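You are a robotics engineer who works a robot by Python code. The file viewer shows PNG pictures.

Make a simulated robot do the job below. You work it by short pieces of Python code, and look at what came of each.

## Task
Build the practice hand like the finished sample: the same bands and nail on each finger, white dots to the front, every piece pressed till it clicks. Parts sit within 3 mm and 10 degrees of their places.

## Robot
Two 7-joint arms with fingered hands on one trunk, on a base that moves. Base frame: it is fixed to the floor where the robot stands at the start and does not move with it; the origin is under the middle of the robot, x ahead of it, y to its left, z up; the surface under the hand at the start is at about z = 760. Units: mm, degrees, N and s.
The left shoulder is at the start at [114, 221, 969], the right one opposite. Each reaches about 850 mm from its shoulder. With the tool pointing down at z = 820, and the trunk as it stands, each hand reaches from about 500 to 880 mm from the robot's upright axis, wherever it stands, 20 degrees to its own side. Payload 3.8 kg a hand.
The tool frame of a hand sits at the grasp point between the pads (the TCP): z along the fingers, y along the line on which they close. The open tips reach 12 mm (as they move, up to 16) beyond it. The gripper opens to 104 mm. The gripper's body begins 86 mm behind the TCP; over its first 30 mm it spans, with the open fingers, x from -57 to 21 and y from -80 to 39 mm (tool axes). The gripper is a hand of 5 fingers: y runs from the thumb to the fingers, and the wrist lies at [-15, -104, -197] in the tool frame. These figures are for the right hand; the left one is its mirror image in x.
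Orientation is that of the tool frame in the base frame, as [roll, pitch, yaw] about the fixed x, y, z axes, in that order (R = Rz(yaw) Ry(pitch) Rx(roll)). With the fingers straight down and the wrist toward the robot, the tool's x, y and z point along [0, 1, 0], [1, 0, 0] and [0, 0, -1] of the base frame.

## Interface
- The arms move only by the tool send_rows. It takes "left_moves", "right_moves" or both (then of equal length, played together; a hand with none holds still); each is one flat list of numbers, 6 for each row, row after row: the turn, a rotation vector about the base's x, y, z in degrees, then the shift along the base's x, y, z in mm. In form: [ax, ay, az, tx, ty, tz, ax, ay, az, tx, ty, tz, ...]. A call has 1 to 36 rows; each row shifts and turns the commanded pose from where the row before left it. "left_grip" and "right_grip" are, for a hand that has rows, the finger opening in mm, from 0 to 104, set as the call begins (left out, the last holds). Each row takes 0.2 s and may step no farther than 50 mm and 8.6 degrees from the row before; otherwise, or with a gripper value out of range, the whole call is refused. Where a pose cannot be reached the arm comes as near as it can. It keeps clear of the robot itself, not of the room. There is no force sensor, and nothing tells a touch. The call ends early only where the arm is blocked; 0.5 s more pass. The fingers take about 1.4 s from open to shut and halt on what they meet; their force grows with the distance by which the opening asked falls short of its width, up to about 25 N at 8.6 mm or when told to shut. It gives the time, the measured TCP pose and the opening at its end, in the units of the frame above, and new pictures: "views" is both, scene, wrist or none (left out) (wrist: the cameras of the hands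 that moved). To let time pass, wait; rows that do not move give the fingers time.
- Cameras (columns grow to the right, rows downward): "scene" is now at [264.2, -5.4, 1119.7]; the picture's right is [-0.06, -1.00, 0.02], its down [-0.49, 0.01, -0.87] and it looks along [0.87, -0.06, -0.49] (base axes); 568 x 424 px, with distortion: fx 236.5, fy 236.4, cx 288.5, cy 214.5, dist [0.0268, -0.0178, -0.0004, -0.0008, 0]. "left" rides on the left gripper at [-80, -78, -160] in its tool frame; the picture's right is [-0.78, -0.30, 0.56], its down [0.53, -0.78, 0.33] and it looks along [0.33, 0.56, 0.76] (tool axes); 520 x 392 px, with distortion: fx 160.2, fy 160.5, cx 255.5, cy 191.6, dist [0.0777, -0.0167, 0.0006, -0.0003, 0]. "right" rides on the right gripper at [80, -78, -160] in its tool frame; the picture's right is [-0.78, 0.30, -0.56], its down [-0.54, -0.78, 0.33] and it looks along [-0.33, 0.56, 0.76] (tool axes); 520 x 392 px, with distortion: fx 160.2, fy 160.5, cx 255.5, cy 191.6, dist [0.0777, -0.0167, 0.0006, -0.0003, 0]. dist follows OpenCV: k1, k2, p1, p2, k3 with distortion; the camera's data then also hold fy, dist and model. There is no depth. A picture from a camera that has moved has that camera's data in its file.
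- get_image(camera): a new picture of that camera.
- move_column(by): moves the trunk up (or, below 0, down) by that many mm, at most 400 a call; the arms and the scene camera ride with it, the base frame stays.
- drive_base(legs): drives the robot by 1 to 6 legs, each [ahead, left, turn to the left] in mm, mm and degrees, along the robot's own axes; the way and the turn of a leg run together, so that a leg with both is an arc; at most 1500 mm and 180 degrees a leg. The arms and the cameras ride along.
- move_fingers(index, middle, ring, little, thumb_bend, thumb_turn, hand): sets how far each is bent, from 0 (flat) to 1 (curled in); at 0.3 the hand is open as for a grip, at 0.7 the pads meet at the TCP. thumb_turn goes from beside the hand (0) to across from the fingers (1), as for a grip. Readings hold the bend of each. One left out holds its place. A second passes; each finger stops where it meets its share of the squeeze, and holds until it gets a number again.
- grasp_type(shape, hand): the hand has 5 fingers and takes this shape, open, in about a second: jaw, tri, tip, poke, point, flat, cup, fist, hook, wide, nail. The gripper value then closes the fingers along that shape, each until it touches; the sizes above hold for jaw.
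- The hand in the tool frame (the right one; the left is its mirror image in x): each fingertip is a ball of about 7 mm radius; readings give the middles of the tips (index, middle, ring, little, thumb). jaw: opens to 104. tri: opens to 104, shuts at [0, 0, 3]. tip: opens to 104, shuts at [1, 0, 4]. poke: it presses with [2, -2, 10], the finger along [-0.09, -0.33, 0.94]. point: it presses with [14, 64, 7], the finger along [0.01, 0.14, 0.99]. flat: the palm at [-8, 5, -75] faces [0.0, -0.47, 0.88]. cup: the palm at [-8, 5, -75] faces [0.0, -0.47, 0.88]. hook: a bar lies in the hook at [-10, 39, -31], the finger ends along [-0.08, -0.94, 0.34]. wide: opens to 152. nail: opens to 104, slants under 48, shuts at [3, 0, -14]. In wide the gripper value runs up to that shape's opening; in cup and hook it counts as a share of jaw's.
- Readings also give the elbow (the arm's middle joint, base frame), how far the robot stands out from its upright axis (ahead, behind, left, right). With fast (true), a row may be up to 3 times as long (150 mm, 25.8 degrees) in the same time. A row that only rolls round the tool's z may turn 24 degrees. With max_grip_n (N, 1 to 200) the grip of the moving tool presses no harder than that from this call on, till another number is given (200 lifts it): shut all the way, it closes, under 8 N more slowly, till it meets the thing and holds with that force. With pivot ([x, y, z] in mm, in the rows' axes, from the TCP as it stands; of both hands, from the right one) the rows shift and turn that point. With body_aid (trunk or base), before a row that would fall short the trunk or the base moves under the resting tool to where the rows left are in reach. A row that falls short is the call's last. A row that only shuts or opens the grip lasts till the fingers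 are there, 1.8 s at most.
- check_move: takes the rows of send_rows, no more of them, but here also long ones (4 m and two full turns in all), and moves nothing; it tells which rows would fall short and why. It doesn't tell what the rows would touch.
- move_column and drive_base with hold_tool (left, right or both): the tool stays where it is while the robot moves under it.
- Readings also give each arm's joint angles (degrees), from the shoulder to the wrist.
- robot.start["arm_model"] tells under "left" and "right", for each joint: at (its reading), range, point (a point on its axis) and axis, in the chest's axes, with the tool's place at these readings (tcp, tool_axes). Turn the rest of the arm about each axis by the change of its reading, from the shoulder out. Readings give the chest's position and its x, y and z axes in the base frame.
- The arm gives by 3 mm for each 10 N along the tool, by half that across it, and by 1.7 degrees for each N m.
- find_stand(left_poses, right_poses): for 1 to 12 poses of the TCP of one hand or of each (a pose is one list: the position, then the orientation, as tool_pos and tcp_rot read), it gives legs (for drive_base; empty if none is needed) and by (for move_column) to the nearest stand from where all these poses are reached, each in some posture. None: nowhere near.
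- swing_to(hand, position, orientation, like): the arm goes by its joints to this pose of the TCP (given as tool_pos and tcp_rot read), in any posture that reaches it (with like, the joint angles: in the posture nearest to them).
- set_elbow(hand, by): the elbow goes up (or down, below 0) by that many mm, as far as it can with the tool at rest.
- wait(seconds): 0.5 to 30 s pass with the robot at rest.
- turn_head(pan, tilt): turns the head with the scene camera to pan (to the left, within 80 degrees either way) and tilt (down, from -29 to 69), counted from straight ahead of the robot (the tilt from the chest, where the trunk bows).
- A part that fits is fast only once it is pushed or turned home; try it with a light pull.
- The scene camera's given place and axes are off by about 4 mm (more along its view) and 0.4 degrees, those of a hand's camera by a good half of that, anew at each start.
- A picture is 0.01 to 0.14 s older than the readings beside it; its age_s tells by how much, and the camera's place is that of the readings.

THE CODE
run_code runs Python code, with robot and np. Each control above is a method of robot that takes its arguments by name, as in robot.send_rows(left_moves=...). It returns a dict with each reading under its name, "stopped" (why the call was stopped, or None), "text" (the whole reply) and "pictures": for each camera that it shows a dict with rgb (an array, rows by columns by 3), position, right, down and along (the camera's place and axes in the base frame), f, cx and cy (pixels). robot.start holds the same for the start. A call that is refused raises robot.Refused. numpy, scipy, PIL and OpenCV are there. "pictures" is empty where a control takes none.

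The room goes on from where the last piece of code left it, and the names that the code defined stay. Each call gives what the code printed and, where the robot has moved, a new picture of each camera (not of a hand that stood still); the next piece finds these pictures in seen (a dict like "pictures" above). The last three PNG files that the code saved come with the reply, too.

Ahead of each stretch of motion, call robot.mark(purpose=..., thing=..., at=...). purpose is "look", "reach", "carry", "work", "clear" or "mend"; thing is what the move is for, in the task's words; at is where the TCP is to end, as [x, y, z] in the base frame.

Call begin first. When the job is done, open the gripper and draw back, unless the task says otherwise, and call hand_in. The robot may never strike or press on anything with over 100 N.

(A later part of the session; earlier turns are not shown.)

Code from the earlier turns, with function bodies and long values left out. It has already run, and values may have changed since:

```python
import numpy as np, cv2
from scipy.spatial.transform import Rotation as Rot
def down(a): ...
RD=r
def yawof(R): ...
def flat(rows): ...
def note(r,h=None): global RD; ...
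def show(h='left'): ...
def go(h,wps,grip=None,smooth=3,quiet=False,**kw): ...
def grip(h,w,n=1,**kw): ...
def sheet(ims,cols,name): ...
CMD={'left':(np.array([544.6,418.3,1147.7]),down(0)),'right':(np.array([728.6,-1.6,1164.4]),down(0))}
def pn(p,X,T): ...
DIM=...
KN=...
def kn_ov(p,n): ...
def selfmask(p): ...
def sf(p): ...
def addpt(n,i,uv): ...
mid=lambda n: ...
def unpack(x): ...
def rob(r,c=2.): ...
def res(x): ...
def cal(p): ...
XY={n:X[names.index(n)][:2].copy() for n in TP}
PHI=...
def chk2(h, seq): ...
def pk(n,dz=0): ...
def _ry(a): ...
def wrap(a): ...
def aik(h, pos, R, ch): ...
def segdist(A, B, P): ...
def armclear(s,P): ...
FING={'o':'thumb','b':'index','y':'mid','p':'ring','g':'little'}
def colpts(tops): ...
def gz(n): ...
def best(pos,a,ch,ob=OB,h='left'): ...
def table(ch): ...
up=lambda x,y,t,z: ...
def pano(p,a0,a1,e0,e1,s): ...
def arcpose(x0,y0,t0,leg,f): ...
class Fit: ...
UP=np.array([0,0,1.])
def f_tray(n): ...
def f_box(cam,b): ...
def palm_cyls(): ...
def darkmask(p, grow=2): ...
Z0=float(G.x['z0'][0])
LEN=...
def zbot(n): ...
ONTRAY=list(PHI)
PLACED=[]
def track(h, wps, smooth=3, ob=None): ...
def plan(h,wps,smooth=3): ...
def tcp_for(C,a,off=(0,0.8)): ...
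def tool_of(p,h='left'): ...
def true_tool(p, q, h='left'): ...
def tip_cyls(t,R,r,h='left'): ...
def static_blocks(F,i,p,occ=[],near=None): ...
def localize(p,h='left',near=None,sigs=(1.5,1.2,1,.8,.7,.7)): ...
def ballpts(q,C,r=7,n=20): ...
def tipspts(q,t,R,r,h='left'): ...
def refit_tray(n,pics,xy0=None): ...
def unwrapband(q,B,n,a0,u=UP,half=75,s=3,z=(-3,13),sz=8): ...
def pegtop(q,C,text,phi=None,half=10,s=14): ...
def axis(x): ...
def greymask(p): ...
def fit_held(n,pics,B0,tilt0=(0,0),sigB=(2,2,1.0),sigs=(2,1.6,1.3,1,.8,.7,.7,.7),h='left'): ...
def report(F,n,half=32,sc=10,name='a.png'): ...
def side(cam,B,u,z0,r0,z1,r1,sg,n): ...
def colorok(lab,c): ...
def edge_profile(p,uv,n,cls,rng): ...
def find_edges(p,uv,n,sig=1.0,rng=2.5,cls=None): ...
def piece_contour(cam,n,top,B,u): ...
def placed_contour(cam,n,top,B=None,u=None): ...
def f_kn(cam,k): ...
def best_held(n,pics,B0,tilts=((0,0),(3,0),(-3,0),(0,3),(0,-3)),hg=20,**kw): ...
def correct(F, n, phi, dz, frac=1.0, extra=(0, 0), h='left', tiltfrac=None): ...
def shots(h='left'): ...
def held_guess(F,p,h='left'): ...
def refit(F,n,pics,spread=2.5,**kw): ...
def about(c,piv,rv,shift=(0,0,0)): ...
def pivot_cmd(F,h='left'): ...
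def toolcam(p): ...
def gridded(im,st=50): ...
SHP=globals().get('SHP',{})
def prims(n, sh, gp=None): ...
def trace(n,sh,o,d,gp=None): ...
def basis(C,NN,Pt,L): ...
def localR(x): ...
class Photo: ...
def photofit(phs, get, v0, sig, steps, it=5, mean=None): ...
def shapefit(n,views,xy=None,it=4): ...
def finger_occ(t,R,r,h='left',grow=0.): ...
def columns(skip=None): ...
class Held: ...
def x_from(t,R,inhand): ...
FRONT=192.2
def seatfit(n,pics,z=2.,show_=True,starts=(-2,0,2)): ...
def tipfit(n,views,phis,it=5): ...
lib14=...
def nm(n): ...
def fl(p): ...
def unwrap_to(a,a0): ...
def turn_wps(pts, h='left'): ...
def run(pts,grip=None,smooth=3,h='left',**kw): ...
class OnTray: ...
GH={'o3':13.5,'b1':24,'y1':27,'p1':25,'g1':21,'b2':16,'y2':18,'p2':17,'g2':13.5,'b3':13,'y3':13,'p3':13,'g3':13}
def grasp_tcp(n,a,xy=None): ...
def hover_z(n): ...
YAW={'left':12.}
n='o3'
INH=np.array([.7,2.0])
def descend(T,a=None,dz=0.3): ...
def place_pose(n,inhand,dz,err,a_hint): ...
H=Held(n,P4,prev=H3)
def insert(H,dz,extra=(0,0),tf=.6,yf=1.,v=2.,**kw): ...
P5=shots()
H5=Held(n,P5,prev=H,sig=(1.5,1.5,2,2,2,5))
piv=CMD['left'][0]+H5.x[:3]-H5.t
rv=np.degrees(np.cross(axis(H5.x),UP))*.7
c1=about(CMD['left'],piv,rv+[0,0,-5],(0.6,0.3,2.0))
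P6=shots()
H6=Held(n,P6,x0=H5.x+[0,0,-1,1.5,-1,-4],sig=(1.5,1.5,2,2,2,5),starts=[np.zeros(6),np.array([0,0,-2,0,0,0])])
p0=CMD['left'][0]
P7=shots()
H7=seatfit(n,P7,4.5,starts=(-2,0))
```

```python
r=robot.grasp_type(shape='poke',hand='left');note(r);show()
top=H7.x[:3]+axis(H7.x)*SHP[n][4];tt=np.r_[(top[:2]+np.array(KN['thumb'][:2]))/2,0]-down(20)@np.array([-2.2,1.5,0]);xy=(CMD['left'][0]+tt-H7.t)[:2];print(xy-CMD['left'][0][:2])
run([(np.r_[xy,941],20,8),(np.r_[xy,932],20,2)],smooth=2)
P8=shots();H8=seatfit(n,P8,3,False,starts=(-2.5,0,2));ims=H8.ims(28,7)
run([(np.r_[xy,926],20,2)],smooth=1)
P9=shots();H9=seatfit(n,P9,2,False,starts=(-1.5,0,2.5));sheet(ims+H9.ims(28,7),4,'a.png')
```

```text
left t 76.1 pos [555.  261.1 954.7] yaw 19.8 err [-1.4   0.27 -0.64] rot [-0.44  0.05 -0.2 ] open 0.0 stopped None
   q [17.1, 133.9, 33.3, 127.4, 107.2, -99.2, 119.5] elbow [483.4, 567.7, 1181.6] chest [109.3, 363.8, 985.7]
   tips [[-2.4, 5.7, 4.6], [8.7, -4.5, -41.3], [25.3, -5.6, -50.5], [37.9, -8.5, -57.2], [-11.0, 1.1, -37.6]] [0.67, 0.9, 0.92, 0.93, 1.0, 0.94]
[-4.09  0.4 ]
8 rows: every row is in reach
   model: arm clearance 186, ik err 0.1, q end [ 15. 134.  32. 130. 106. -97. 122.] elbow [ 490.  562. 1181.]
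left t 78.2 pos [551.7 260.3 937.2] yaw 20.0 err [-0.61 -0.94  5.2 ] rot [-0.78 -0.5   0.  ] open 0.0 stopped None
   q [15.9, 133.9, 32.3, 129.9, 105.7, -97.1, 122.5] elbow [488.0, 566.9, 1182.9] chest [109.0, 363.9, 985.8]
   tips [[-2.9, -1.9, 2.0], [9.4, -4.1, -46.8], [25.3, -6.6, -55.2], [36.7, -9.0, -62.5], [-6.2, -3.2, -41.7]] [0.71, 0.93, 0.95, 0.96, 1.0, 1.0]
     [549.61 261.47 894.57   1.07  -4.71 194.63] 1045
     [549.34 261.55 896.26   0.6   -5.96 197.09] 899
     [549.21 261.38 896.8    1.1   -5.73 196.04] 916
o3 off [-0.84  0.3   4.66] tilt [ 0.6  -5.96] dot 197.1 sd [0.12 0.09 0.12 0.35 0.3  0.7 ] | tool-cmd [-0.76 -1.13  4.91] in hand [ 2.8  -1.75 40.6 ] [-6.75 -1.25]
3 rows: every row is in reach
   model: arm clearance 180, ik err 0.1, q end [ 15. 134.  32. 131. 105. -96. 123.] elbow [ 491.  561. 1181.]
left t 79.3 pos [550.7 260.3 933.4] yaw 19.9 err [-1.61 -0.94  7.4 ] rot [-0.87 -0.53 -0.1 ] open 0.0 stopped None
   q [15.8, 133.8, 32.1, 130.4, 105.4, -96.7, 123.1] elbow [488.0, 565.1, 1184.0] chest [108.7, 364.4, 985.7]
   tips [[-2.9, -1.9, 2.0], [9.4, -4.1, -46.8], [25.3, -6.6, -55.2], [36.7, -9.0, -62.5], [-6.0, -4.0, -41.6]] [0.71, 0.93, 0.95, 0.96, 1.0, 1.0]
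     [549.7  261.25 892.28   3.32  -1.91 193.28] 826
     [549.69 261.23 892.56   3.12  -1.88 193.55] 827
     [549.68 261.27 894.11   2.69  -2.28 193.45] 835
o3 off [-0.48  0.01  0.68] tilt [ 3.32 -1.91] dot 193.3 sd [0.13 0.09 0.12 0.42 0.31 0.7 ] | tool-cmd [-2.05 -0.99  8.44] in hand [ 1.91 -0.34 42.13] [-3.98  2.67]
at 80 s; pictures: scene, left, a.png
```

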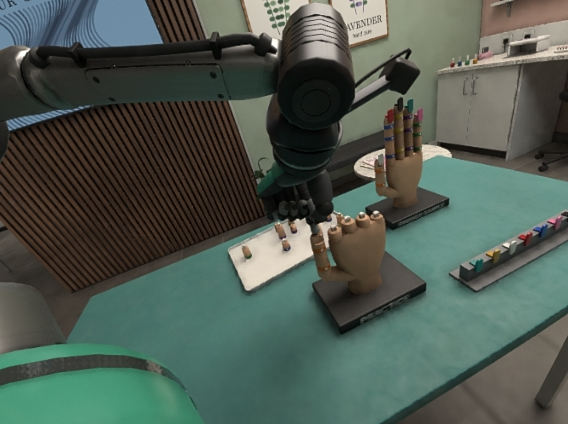

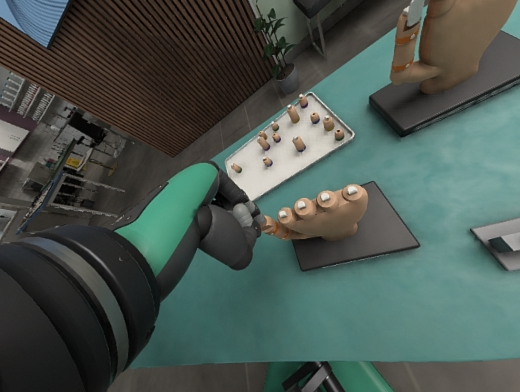

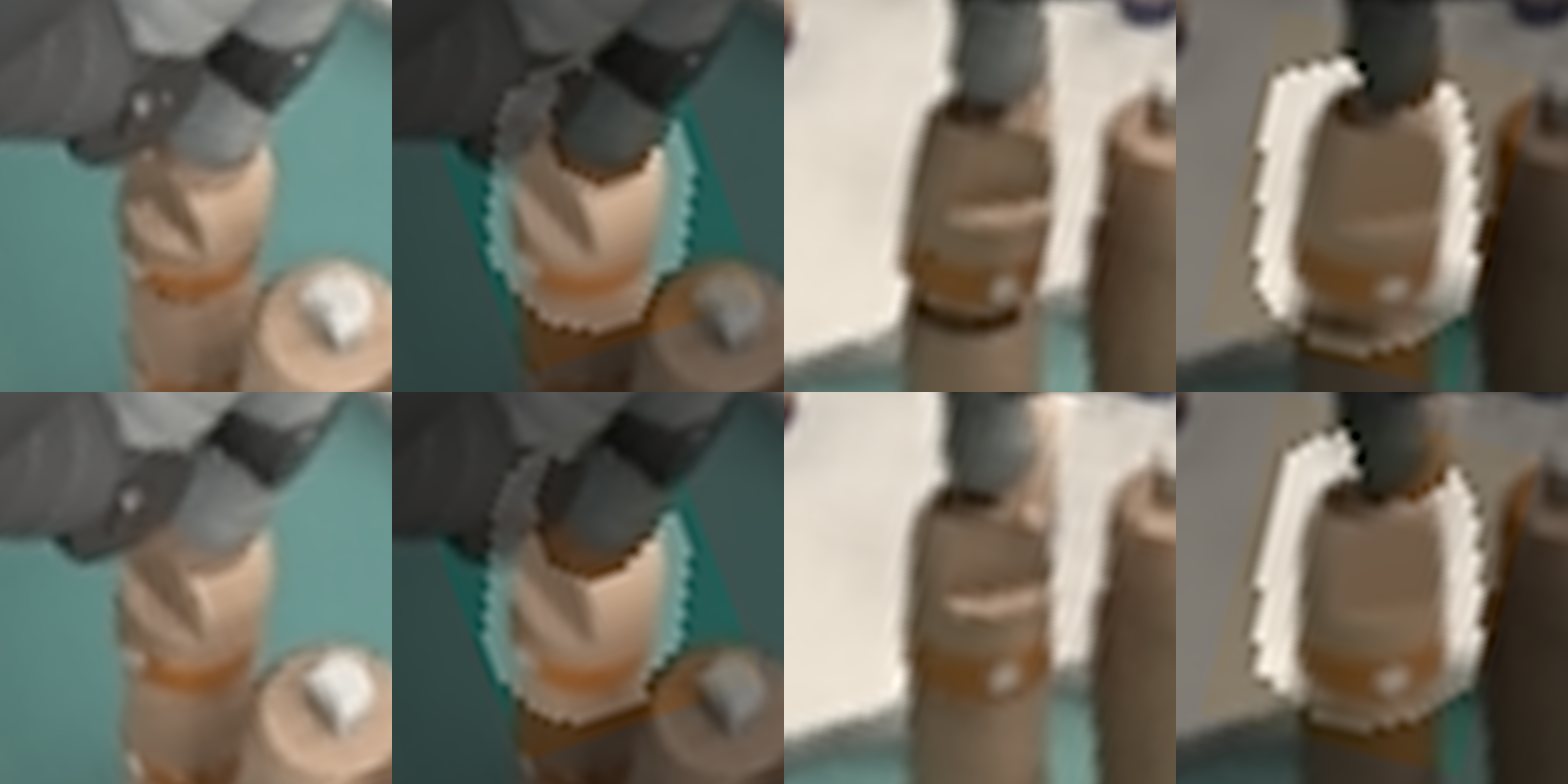

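```python
PLACED.append('o3');GH.update({'g2':14.5,'b3':14.5,'y3':14.5,'p3':14.5,'g3':14.5})
lib15=r'''
def fake_read(w): 
    y=w/2+7.6;return {'left_fingertips':[[-8.7,y,4],[9,y,4],[0,0,0],[0,0,0],[0,-y-.7,3]],'left_shape':'tri'}
def clearance(t,R,w,obst):
    o=finger_occ(t,R,fake_read(w));best=(99,None)
    for nme,(x,y,z0,z1,r) in obst:
        for c in o:
            zc=(c[2]+c[3])/2;dz=max(0,zc-z1,z0-zc);d=np.hypot(max(0,np.hypot(c[0]-x,c[1]-y)-r),dz)-c[4]
            if d<best[0]: best=(round(d,1),nme)
    return best
def tray_obst(n): return [(m,(*XY[m],Z0,Z0+LEN[m],DIM[m][0]-.5)) for m in ONTRAY if m!=n]+[(m,(*XY[m],Z0,Z0+LEN[m]+7,4.4)) for m in ONTRAY if m!=n and m[1]!='3']
def hand_obst(n):
    o=[]
    for f,k in KN.items():
        if f==FING[n[0]]: continue
        o.append((f,(k[0],k[1],k[2]-20,k[2],k[3]+1)));zt=k[2];peg=True
        for m in sorted(m for m in PLACED if FING[m[0]]==f):
            zt=zbot(m)+LEN[m];o.append((m,(k[0],k[1],zbot(m),zt-(5 if m[1]=='3' else 0),DIM[m][0]-.4)));peg=m[1]!='3'
        o.append((f+' top',(k[0],k[1],zt-5,zt+(7.5 if peg else 0),4.4 if peg else 7)))
    return o
def preview(n,a):
    k=KN[FING[n[0]]];a2=a+wrap(FRONT-PHI[n]);w=2*DIM[n][0]-7
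    print(n,'pick yaw %.0f clear'%a,clearance(grasp_tcp(n,a),down(a),31,tray_obst(n)),'| place yaw %.0f clear shut'%wrap(a2),clearance(tcp_for([k[0],k[1],zbot(n)+GH[n]+2],a2,(.5,1)),down(a2),w,hand_obst(n)),'open',clearance(tcp_for([k[0],k[1],zbot(n)+GH[n]+2],a2,(.5,1)),down(a2),w+12,hand_obst(n)))
def safe_z(): return max([KN['mid'][2]+8]+[zbot(m)+LEN[m]+8 for m in PLACED])+16+14
def err_at(a,where):
    base={'tray':np.array([-.7,1.0,-.6]),'hand':np.array([-1.6,.5,.6])}[where];return base+down(a)@np.array([-.3,-1.5,0])
def fetch(n,a,via=None,pre=[]):
    g=grasp_tcp(n,a)-err_at(a,'tray');robot.mark(purpose="reach",thing=nm(n),at=fl(g));p0=pre[-1][0] if pre else CMD['left'][0];a0=pre[-1][1] if pre else YAW['left']
    zs=max(safe_z(),p0[2]);d=g[:2]-p0[:2];f=(640-p0[0])/d[0]
    pts=pre+([(np.r_[p0[:2],zs],a0,25)] if zs>p0[2]+3 else [])+[(np.r_[p0[:2]+f*d,zs-5],a0+(a-a0)*f),(np.r_[g[:2],hover_z(n)+30],a),(np.r_[g[:2],hover_z(n)],a,20)]
    run(pts,grip=31);return OnTray(n,shots())
def take(T):
    n=T.n
    if T.phs[0].cost>T.phs[0].m.sum()*2.2 or np.linalg.norm(T.x[:2]-XY[n])>1.5: raise RuntimeError('look at the piece first')
    descend(T);T2=OnTray(n,shots());grip('left',0,max_grip_n=7.5);H=Held(n,shots(),inhand=T2.inhand,sig=(2,2,.7,2,2,4));return T2,H
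def carry(H,a_hint,dz=13):
    n=H.n
    if n in ONTRAY: ONTRAY.remove(n)
    a=YAW['left'];_,a2=place_pose(n,H.inhand,dz,0,a_hint);ph,a2=place_pose(n,H.inhand,dz,err_at(a2,'hand'),a_hint);p0=CMD['left'][0]
    robot.mark(purpose="carry",thing=nm(n),at=fl(ph-[0,0,dz]));hb=max(H.inhand[0][2],16);zs=max(safe_z()-16+hb,ph[2]+18);d=ph[:2]-p0[:2];f=(625-p0[0])/d[0]
    run([(p0+[0,0,10],a,7),(np.r_[p0[:2],Z0+62+hb],a+(a2-a)*.04,28),(np.r_[p0[:2]+f*d,zs],a+(a2-a)*.9),(np.r_[ph[:2],zs],a2,35),(ph,a2,12)],max_grip_n=10)
    return Held(n,shots(),prev=H,sig=(2,2,1.5,2,2,5))
'''
open('lib15.py','w').write(lib15); exec(lib15)
preview('y1',22)
robot.mark(purpose="clear",thing=nm('o3'),at=[556,262,966])
run([(CMD['left'][0]+[0,0,14],20,6),(CMD['left'][0]+[3,2,40],20,20)],smooth=2)
r=robot.grasp_type(shape='tri',hand='left');note(r)
P10=shots();H10=seatfit('o3',P10,0.7,False,(0,));ims=H10.ims(28,7)
n='y1';T=fetch(n,22);sheet(ims+T.ims(28,7),4,'a.png');print(T.phs[0].cost,T.phs[0].m.sum())
```

```text
y1 pick yaw 22 clear (np.float64(13.2), 'p2') | place yaw -149 clear shut (np.float64(16.2), 'ring top') open (np.float64(17.7), 'ring top')
5 rows: every row is in reach
   model: arm clearance 174, ik err 0.2, q end [  18.  134.   33.  126.  108. -100.  118.] elbow [ 482.  569. 1185.]
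left t 81.2 pos [553.  262.8 967.2] yaw 19.9 err [-2.31 -0.44  1.2 ] rot [-0.54  0.02 -0.1 ] open 0.0 stopped None
   q [18.5, 134.1, 33.5, 126.4, 108.1, -100.2, 118.0] elbow [482.9, 574.3, 1182.3] chest [110.4, 364.6, 986.7]
   tips [[-1.9, 0.6, 2.8], [9.4, -4.1, -46.8], [25.3, -6.6, -55.2], [36.7, -9.0, -62.5], [-6.3, -2.8, -40.7]] [0.71, 0.93, 0.95, 0.96, 1.0, 1.0]
     [550.02 261.23 892.41   2.11  -0.34 192.81] 776
o3 off [-0.16 -0.02  0.8 ] tilt [ 2.11 -0.34] dot 192.8 sd [0.09 0.08 0.06 0.21 0.19 0.55] | tool-cmd [-1.3   0.14  0.51] in hand [-0.11 -4.19 74.13] [-1.47  1.65]
12 rows: every row is in reach
   model: arm clearance 130, ik err 0.2, q end [-23. 135.  25.  75.  89. -71.  91.] elbow [ 566.  468. 1106.]
left t 88.6 pos [859.8 237.2 835.9] yaw 22.0 err [-1.91  0.48  1.  ] rot [-0.32 -0.02 -0.  ] open 32.3 stopped None
   q [-22.2, 134.2, 24.8, 75.8, 89.2, -70.7, 91.5] elbow [567.1, 474.1, 1106.9] chest [110.5, 364.6, 986.7]
   tips [[-8.2, 23.6, 4.7], [9.3, 22.6, 3.6], [25.3, -6.6, -55.2], [35.3, -8.3, -62.2], [0.3, -22.9, 2.8]] [0.58, 0.58, 0.95, 0.96, 0.58, 1.0]
y1 moved [0.03 0.08] dot 0.2 (was 3.6) sd [0.09 0.08 2.84] tool-cmd [-1.22  0.62  1.32] in hand [ 1.09  1.25 74.32]
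358.6114565397138 595
at 89 s; pictures: scene, left, a.png
```

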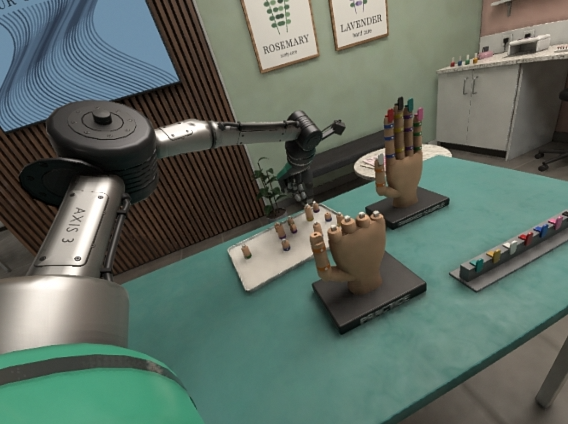

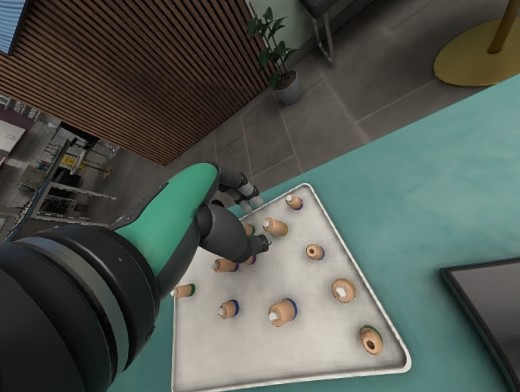

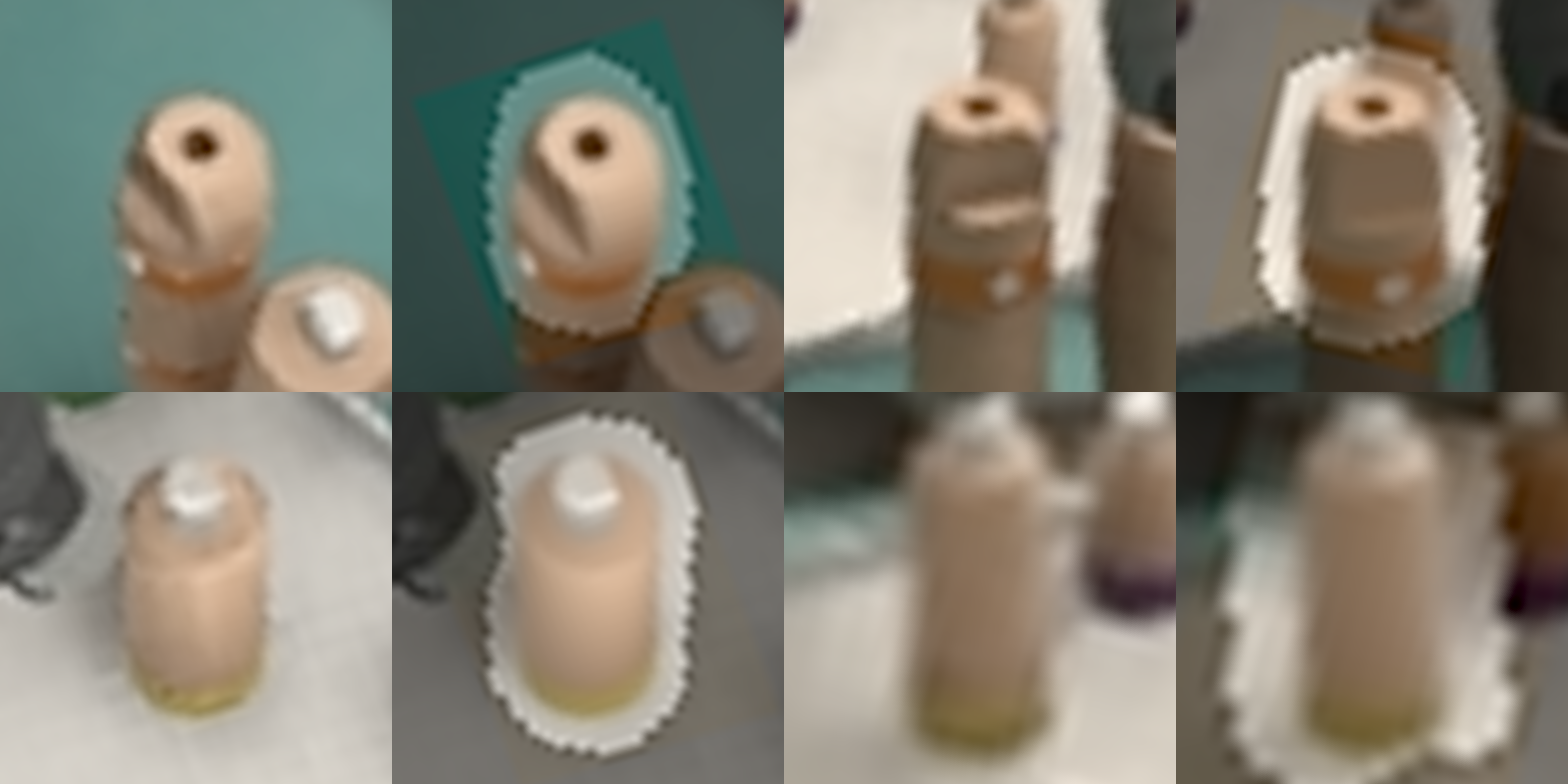

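```python
lib14=lib14.replace("[1.5,1.5,4],[.3,.3,3]","[1.5,1.5,1.2],[.3,.3,3]");open('lib14.py','w').write(lib14);_g=dict(GH);_i=INH.copy();exec(lib14);GH=_g;INH=_i
T2,H3=take(T);ims=H3.ims(28,7)
assert 6<RD['left_opening']<20
H=carry(H3,-149);sheet(ims+H.ims(28,7),4,'a.png')
```

```text
7 rows: every row is in reach
   model: arm clearance 110, ik err 0.1, q end [-27. 135.  24.  76.  87. -67.  96.] elbow [ 573.  462. 1093.]
left t 90.3 pos [858.6 237.3 791.4] yaw 22.0 err [-2.34  0.77 -0.08] rot [-0.28 -0.11  0.  ] open 32.3 stopped None
   q [-26.4, 133.9, 24.1, 77.3, 87.0, -66.9, 95.9] elbow [572.8, 466.0, 1092.2] chest [110.6, 364.5, 986.7]
   tips [[-8.2, 23.6, 4.7], [9.3, 22.6, 3.6], [25.3, -6.6, -55.2], [35.3, -8.3, -62.2], [0.3, -22.9, 2.8]] [0.58, 0.58, 0.95, 0.96, 0.58, 1.0]
y1 moved [ 0.07 -0.05] dot 3.4 (was 3.6) sd [0.06 0.07 1.08] tool-cmd [-1.73  0.94  0.  ] in hand [ 0.06  2.29 29.59]
left t 91.6 pos [858.5 237.3 791.4] yaw 22.0 err [-2.44  0.77 -0.08] rot [-0.32 -0.02 -0.  ] open 16.2 stopped None
   q [-26.3, 133.9, 24.1, 77.3, 87.0, -66.9, 95.9] elbow [572.8, 466.0, 1092.2] chest [110.6, 364.5, 986.7]
   tips [[-9.5, 13.2, 3.2], [8.3, 13.7, 3.8], [24.9, -7.3, -56.5], [36.3, -7.6, -63.1], [0.2, -15.9, 1.9]] [0.65, 0.66, 0.96, 0.97, 0.63, 1.0]
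y1 off [ 298.11   30.89 -158.06] tilt [ 0.6 -0.3] dot 1.6 sd [0.18 0.17 0.25 0.27 0.26 2.81] | tool-cmd [-1.79  0.9   0.08] in hand [-0.14  0.69 29.68] [-0.86  0.39]
28 rows: every row is in reach
   model: arm clearance 110, ik err 0.3, q end [-11. 117.  49.  96. 149. -86. -68.] elbow [ 561.  556. 1091.]
left t 97.6 pos [560.6 206.  960.6] yaw -147.3 err [-2.32  0.83 -1.42] rot [ 0.37  0.35 -0.03] open 13.8 stopped None
   q [-10.9, 117.0, 49.0, 96.2, 149.0, -86.6, -67.7] elbow [561.0, 556.1, 1089.2] chest [110.5, 364.6, 986.7]
   tips [[-7.5, 13.5, 4.4], [8.8, 11.4, 3.9], [25.2, -5.3, -66.8], [36.5, -6.4, -69.5], [-0.1, -14.7, 3.1]] [0.66, 0.66, 1.0, 1.0, 0.63, 1.0]
y1 off [-0.32 -0.57 11.87] tilt [-1.19  0.09] dot 197.2 sd [0.13 0.12 0.11 0.23 0.24 1.86] | tool-cmd [-2.25  1.65 -3.01] in hand [ 1.48 -0.18 27.19] [-1.37  1.  ]
at 98 s; pictures: scene, left, a.png
```

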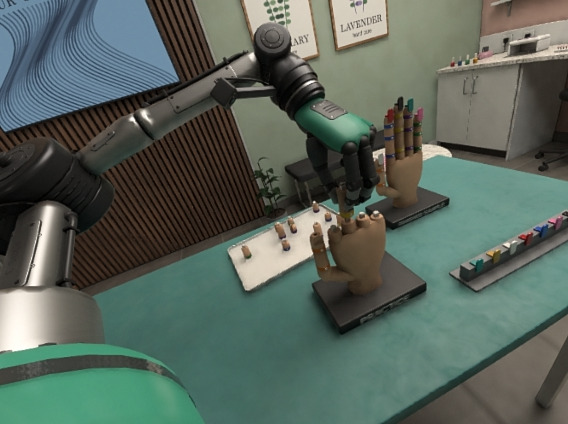

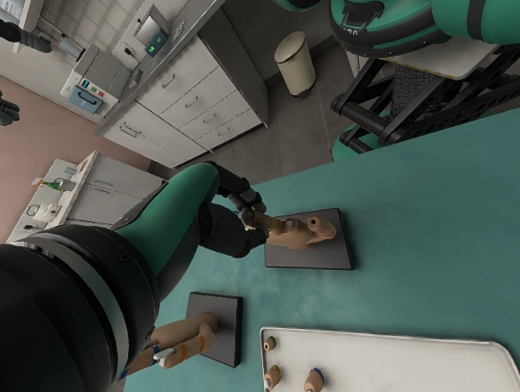

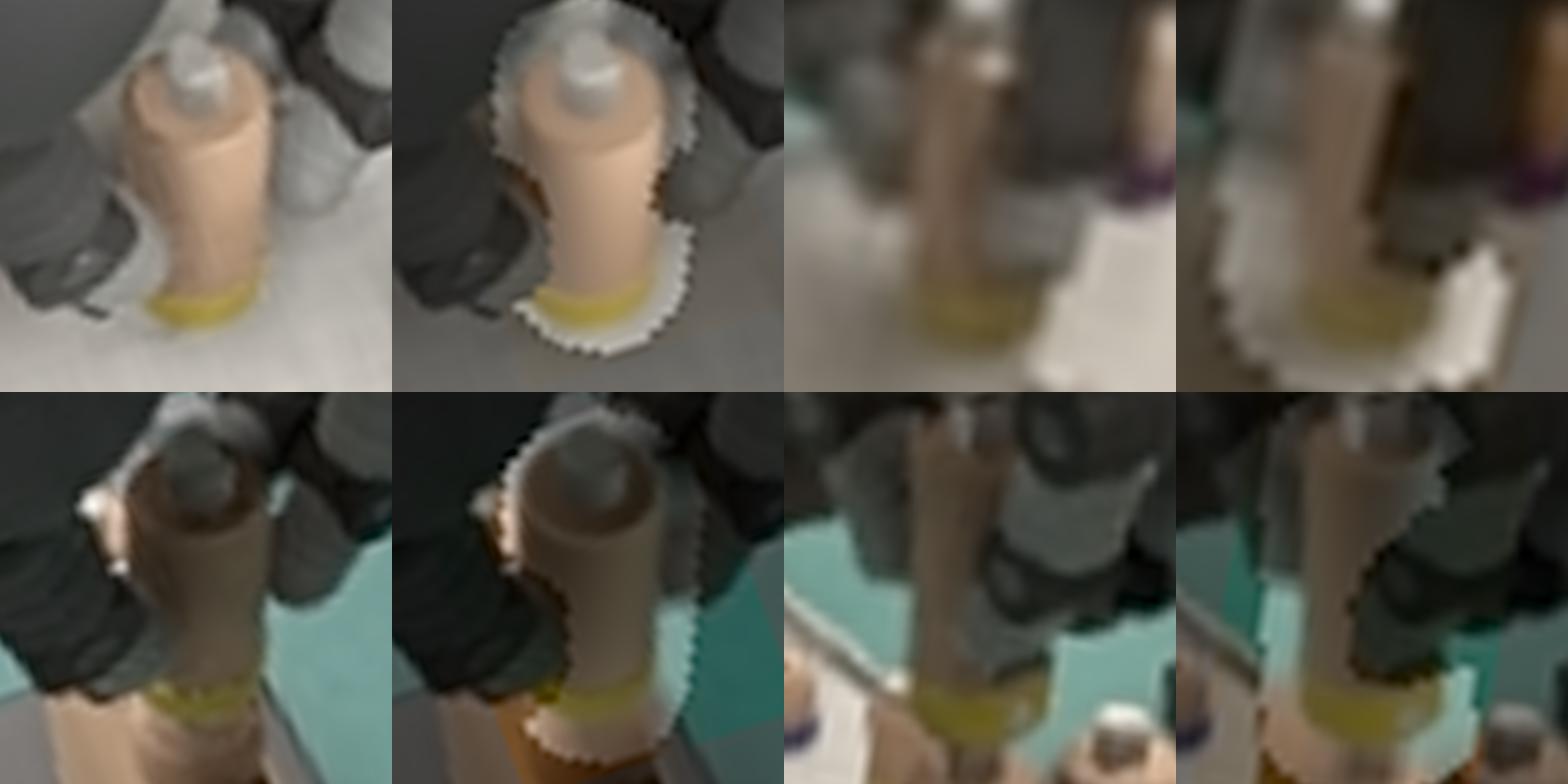

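```python
insert(H,3.0,(0,0),.7,1.)
H5=Held(n,shots(),prev=H,sig=(1.5,1.5,2,2,2,5));sheet(H5.ims(28,7),4,'a.png')
```

```text
7 rows: every row is in reach
   model: arm clearance 195, ik err 0.2, q end [-14. 118.  49.  95. 150. -88. -73.] elbow [ 564.  548. 1090.]
left t 99.2 pos [560.5 206.1 956.7] yaw -152.0 err [-3.22  0.37  3.54] rot [ 0.12 -0.24  0.31] open 14.1 stopped None
   q [-13.0, 118.1, 49.6, 94.7, 150.2, -88.7, -72.7] elbow [563.1, 548.7, 1086.6] chest [109.9, 364.9, 986.9]
   tips [[-8.2, 11.7, 3.9], [8.8, 11.4, 3.9], [25.2, -5.3, -66.8], [36.5, -6.4, -69.5], [-0.1, -14.7, 3.1]] [0.66, 0.67, 1.0, 1.0, 0.64, 1.0]
y1 off [-0.59  0.22  7.48] tilt [-0.38 -1.  ] dot 192.7 sd [0.14 0.12 0.14 0.21 0.22 1.5 ] | tool-cmd [-2.27  1.18  2.29] in hand [ 0.39  0.21 28.03] [0.01 1.09]
at 99 s; pictures: scene, left, a.png
```

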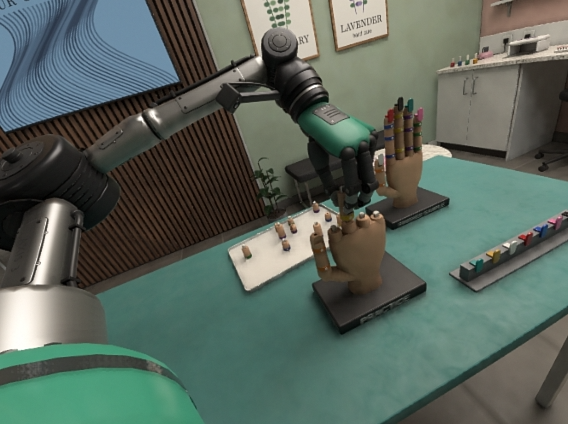

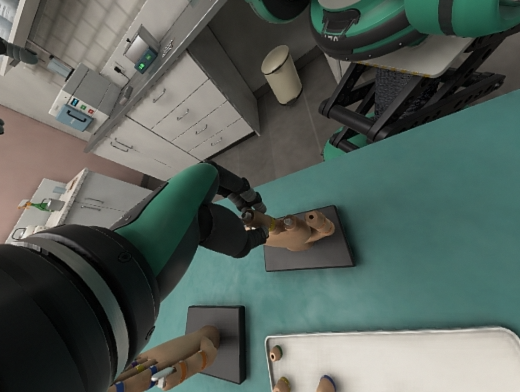

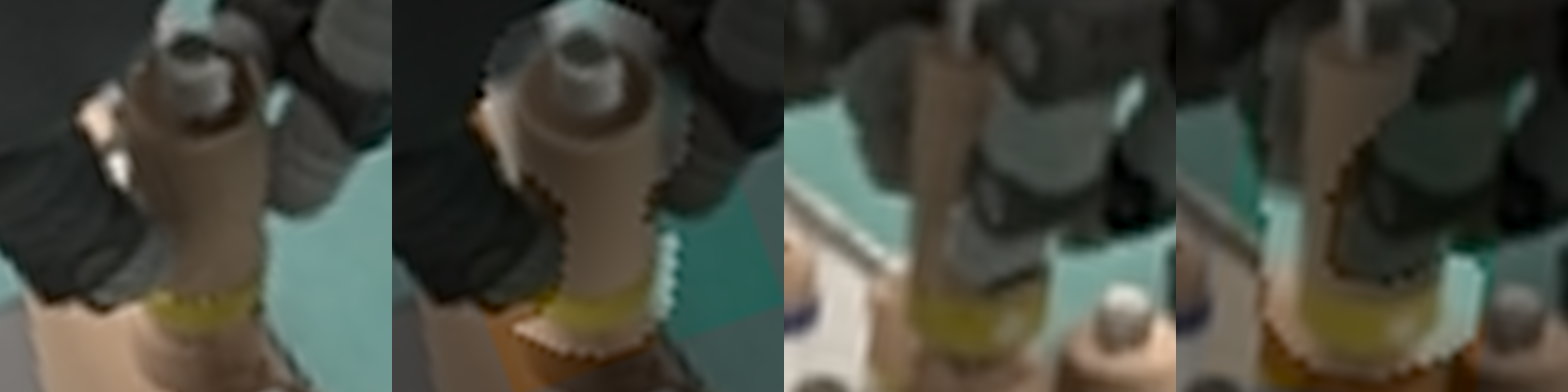

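```python
def press(H,dz,tw=3.,shift=(0,0),force=22,steps=8):
    c0=CMD['left'];piv=c0[0]+H.x[:3]-H.t
    w=[(*about(c0,piv,(0,0,t),(shift[0]*min(1,f*3),shift[1]*min(1,f*3),-dz*f)),100,100) for f,t in zip(np.linspace(0,1,steps+1)[1:],tw*np.sin(np.linspace(0,2*np.pi,steps+1)[1:]))]
    rows=[];c=c0
    for p,R,_,_ in w: rows.append(np.r_[Rot.from_matrix(R@c[1].T).as_rotvec(degrees=True),p-c[0]]);c=(p,R)
    t=robot.check_move(left_moves=flat(rows))['text']
    if 'every row is in reach' not in t: raise RuntimeError(t)
    r=robot.send_rows(left_moves=flat(rows),max_grip_n=force);CMD['left']=c;note(r,'left');show()
press(H5,6.5,3.,(0.3,0))
H6=Held(n,shots(),x0=H5.x-[0,0,3,0,0,0],sig=(1.5,1.5,4,2,2,5),starts=[np.array([0,0,d,0,0,0]) for d in(-3.5,-1,2)]);sheet(H6.ims(28,7),4,'a.png')
```

```text
left t 101.3 pos [561.1 207.2 953.1] yaw -152.6 err [-2.92  1.47  6.44] rot [ 0.21 -0.19 -0.29] open 12.6 stopped None
   q [-13.4, 118.0, 49.5, 94.9, 150.1, -88.7, -73.2] elbow [560.3, 549.5, 1090.5] chest [109.2, 364.4, 985.6]
   tips [[-8.5, 12.7, 2.7], [11.0, 10.1, 2.2], [25.1, -4.1, -65.1], [36.5, -6.4, -69.5], [-0.6, -14.5, 2.7]] [0.67, 0.67, 1.0, 1.0, 0.64, 1.0]
     [560.73 206.86 924.88  -1.63  -1.07 194.01] 1037
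     [560.75 206.96 925.04  -1.66  -1.16 194.14] 1037
     [560.74 206.95 925.06  -1.58  -1.15 194.21] 1034
y1 off [-1.03  0.47  5.12] tilt [-1.58 -1.15] dot 194.2 sd [0.13 0.12 0.13 0.25 0.26 2.  ] | tool-cmd [-1.39  1.76  6.  ] in hand [-0.06  1.79 27.61] [-0.39  2.22]
at 101 s; pictures: scene, left, a.png
```

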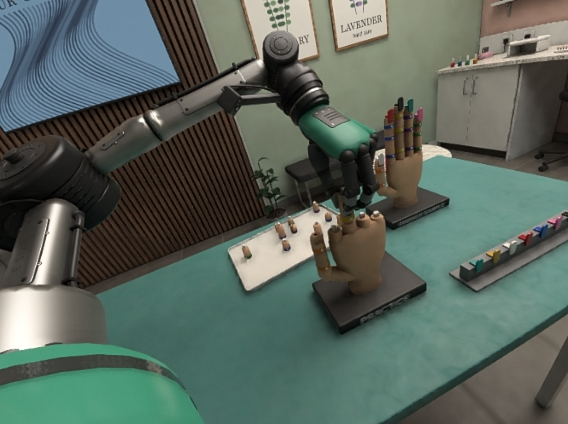

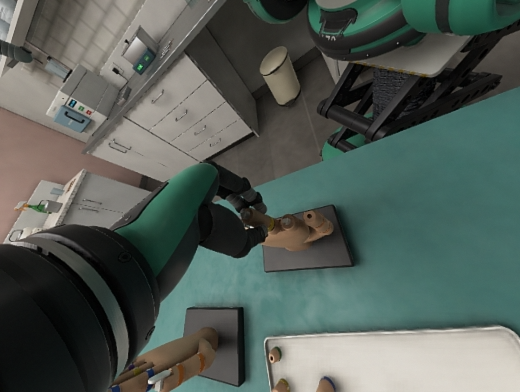

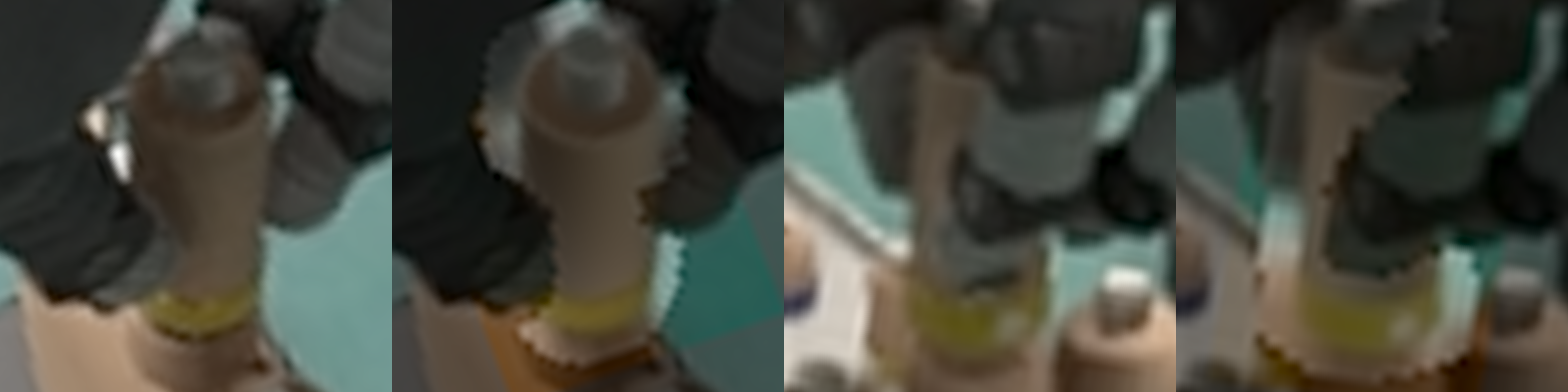

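```python
press(H6,6.5,2.5,(0.6,-0.3),steps=6)
H7=Held(n,shots(),x0=H6.x-[0,0,2,0,0,0],sig=(1.5,1.5,4,2,2,5),starts=[np.array([0,0,d,0,0,0]) for d in(-2.5,0,1.5)]);sheet(H7.ims(28,7),4,'a.png')
```

```text
left t 102.8 pos [561.9 207.7 948.5] yaw -152.5 err [-2.72  2.27  8.34] rot [ 0.12 -0.24 -0.19] open 12.3 stopped None
   q [-13.7, 117.8, 49.3, 95.1, 149.8, -88.2, -73.4] elbow [564.2, 547.7, 1088.4] chest [108.7, 364.6, 985.8]
   tips [[-9.9, 11.4, 3.9], [11.0, 9.7, 2.4], [25.5, -3.7, -66.8], [36.5, -6.4, -69.5], [-1.4, -14.4, 1.9]] [0.67, 0.69, 1.0, 1.0, 0.63, 1.0]
     [560.75 206.73 920.82  -0.29   0.75 199.56] 1095
     [560.88 207.38 921.8   -1.35  -3.16 199.18] 1243
     [561.02 207.51 922.08  -1.72  -3.52 199.62] 1242
y1 off [-1.01  0.25  0.87] tilt [-0.29  0.75] dot 199.6 sd [0.15 0.16 0.17 0.25 0.28 1.95] | tool-cmd [-1.29  2.05  7.36] in hand [-0.23  2.49 26.72] [-1.41  0.23]
at 103 s; pictures: scene, left, a.png
```

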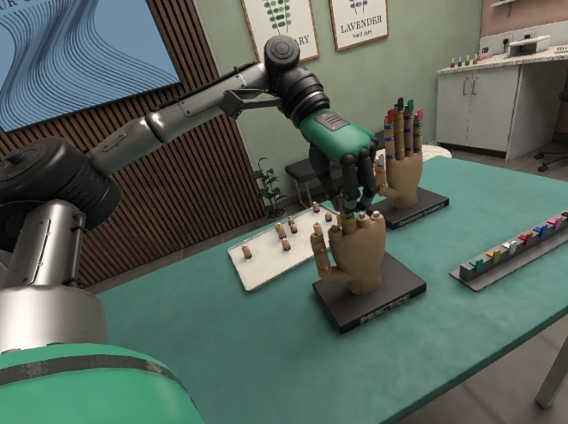

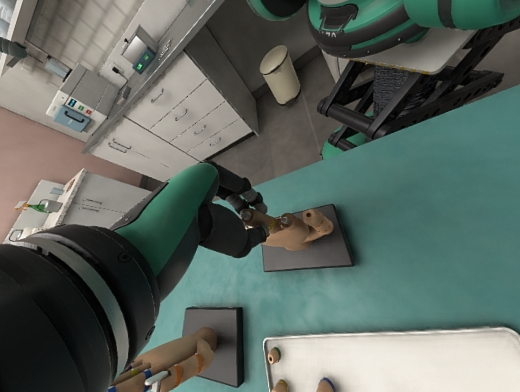

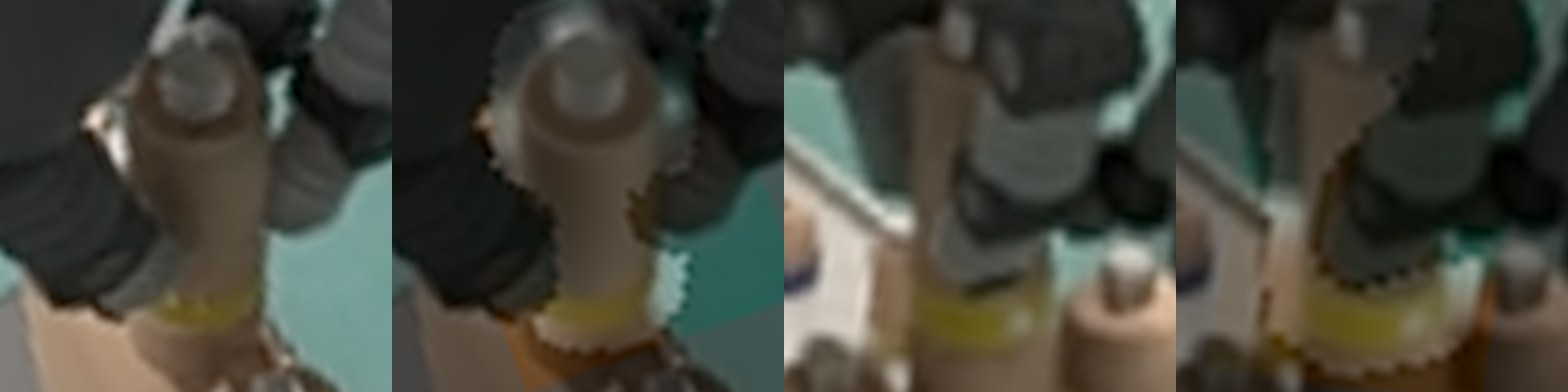

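```python
def release(n,give=None,lift=None):
    give=RD['left_tool_pos'][2]-CMD['left'][0][2] if give is None else give
    p0,R0=CMD['left'];a=YAW['left'];zs=max(safe_z(),zbot(n)+LEN[n]+8+16+10)
    robot.mark(purpose="clear",thing=nm(n),at=fl([p0[0],p0[1],zs]))
    go('left',[(p0+[0,0,give],R0,4)],smooth=1,quiet=True);p0=CMD['left'][0];w=RD['left_opening']+13
    wp=[(p0+[0,0,.6],R0,.3),(p0+[0,0,14],R0,9),(np.r_[p0[:2],zs],down(a),22)]
    if not plan('left',wp,2): raise RuntimeError('reach')
    go('left',wp,grip=w,smooth=2,quiet=True);PLACED.append(n)
    PLACED.remove(n);H=seatfit(n,shots(),.7,False,(0,2.5));PLACED.append(n);return H
Hs=release(n);ims=Hs.ims(28,7)
assert Hs.off[2]<1.6
for a in (33,43,48): preview('b1',a)
n='b1';T=fetch(n,45);sheet(ims+T.ims(28,7),4,'a.png')
```

```text
7 rows: every row is in reach
   model: arm clearance 191, ik err 0.2, q end [-11. 122.  52.  89. 153. -93. -72.] elbow [ 558.  539. 1106.]
     [561.06 206.49 920.91  -0.22   0.46 196.14] 871
     [560.86 206.59 920.95   0.06   0.32 196.59] 874
y1 off [-0.7   0.01  0.97] tilt [-0.22  0.46] dot 196.1 sd [0.13 0.12 0.09 0.21 0.2  1.69] | tool-cmd [-1.26  2.65 -2.75] in hand [ 1.57  2.81 75.27] [-1.44 -0.04]
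b1 pick yaw 33 clear (np.float64(28.1), 'p3') | place yaw 11 clear shut (np.float64(3.4), 'y1') open (np.float64(7.5), 'y1')
b1 pick yaw 43 clear (np.float64(28.7), 'p3') | place yaw 21 clear shut (np.float64(6.1), 'y1') open (np.float64(10.8), 'y1')
b1 pick yaw 48 clear (np.float64(29.2), 'p3') | place yaw 26 clear shut (np.float64(7.4), 'y1') open (np.float64(11.4), 'y1')
29 rows: every row is in reach
   model: arm clearance 83, ik err 0.2, q end [-18. 141.  23.  88.  98. -86. 122.] elbow [ 549.  452. 1133.]
left t 112.6 pos [763.7 234.5 829.6] yaw 44.8 err [-1.19  1.73 -0.2 ] rot [-0.14 -0.14 -0.2 ] open 32.8 stopped None
   q [-20.2, 135.7, 29.8, 89.6, 92.0, -90.4, 123.0] elbow [562.2, 468.4, 1114.2] chest [110.7, 363.1, 983.1]
   tips [[-9.2, 22.6, 4.0], [9.6, 21.6, 3.8], [25.0, -6.4, -55.2], [37.2, -8.2, -61.4], [0.3, -23.3, 2.3]] [0.58, 0.58, 0.95, 0.96, 0.57, 1.0]
b1 moved [0.16 0.01] dot 213.3 (was 214.6) sd [0.07 0.06 0.77] tool-cmd [-2.25  1.21 -1.77] in hand [-0.55  1.48 66.13]
at 113 s; pictures: scene, left, a.png
```

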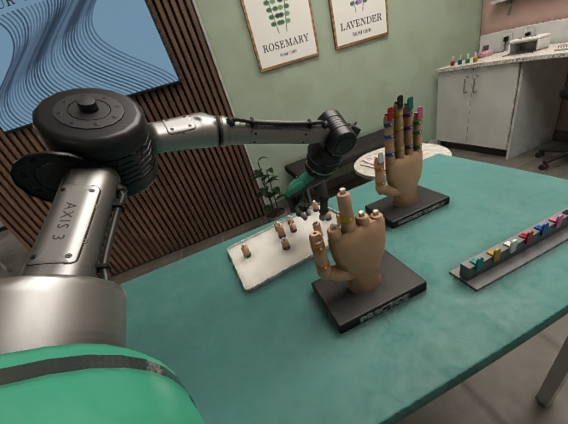

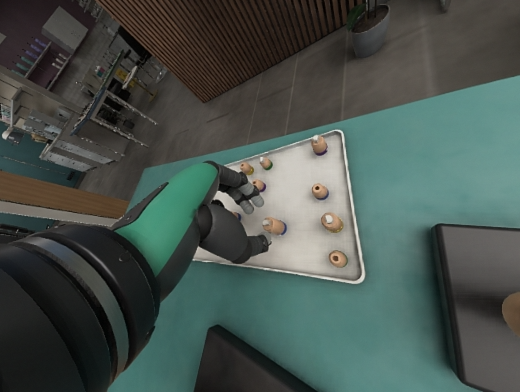

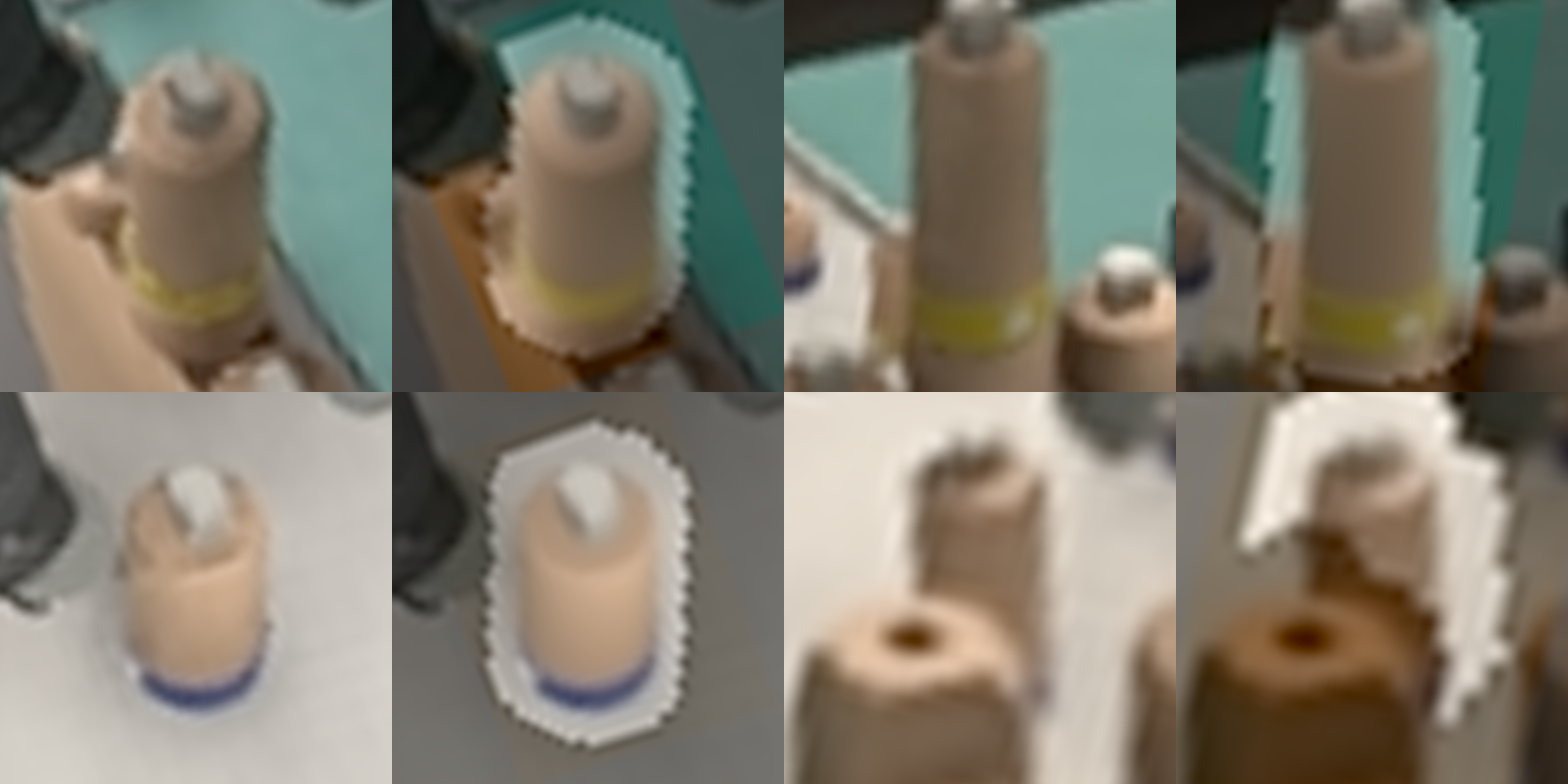

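```python
T2,H3=take(T);assert 6<RD['left_opening']<20
H=carry(H3,23);sheet(H.ims(28,7),4,'a.png')
```

```text
6 rows: every row is in reach
   model: arm clearance 68, ik err 0.1, q end [-25. 136.  29.  89.  91. -87. 125.] elbow [ 566.  455. 1102.]
left t 114.3 pos [762.8 233.4 791.4] yaw 44.8 err [-2.81  2.01 -0.17] rot [-0.21 -0.07 -0.2 ] open 32.8 stopped None
   q [-24.3, 135.8, 29.1, 90.2, 90.6, -86.7, 126.0] elbow [568.3, 458.7, 1102.6] chest [110.7, 363.1, 983.1]
   tips [[-9.2, 22.6, 4.0], [9.6, 21.6, 3.8], [25.0, -6.4, -55.2], [37.2, -8.2, -61.4], [0.3, -23.3, 2.3]] [0.58, 0.58, 0.95, 0.96, 0.57, 1.0]
b1 moved [0.19 0.06] dot 213.2 (was 214.6) sd [0.06 0.06 0.88] tool-cmd [-2.01  2.81 -0.36] in hand [-0.24  0.75 29.31]
left t 115.6 pos [762.8 233.4 791.3] yaw 44.8 err [-2.81  2.01 -0.27] rot [-0.21 -0.07 -0.2 ] open 11.1 stopped None
   q [-24.3, 135.8, 29.1, 90.2, 90.6, -86.7, 126.0] elbow [568.3, 458.7, 1102.6] chest [110.8, 363.1, 983.1]
   tips [[-8.6, 11.9, 4.7], [8.7, 11.8, 3.8], [25.0, -6.4, -55.2], [37.2, -8.2, -61.4], [-0.1, -17.2, 3.2]] [0.66, 0.66, 0.95, 0.96, 0.64, 1.0]
b1 off [ 206.1     1.75 -153.42] tilt [0.07 0.72] dot 213.4 sd [0.1  0.15 0.23 0.2  0.22 1.63] | tool-cmd [-2.22  2.77 -0.79] in hand [-0.26 -1.38 29.33] [0.13 0.62]
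18 rows: every row is in reach
   model: arm clearance 68, ik err 0.3, q end [   6.  136.   42.  120.  106. -104.  124.] elbow [ 505.  530. 1176.]
left t 119.5 pos [560.4 232.8 956.3] yaw 23.7 err [-0.26  0.47 -0.29] rot [-0.53  0.21  0.07] open 8.5 stopped None
   q [5.6, 135.2, 42.1, 120.8, 105.9, -103.4, 124.2] elbow [502.9, 531.0, 1178.3] chest [109.7, 363.2, 985.7]
   tips [[-8.6, 11.9, 4.7], [8.5, 11.2, 4.8], [24.5, -3.7, -66.0], [36.4, -5.0, -71.6], [-0.9, -15.6, 4.0]] [0.66, 0.67, 1.0, 1.0, 0.67, 1.0]
b1 off [ 2.58  1.16 12.33] tilt [-0.46  1.25] dot 196.0 sd [0.12 0.07 0.08 0.2  0.16 0.86] | tool-cmd [-0.25  0.67  0.58] in hand [ 0.08 -1.24 29.98] [ 0.92 -0.15]
at 120 s; pictures: scene, left, a.png
```

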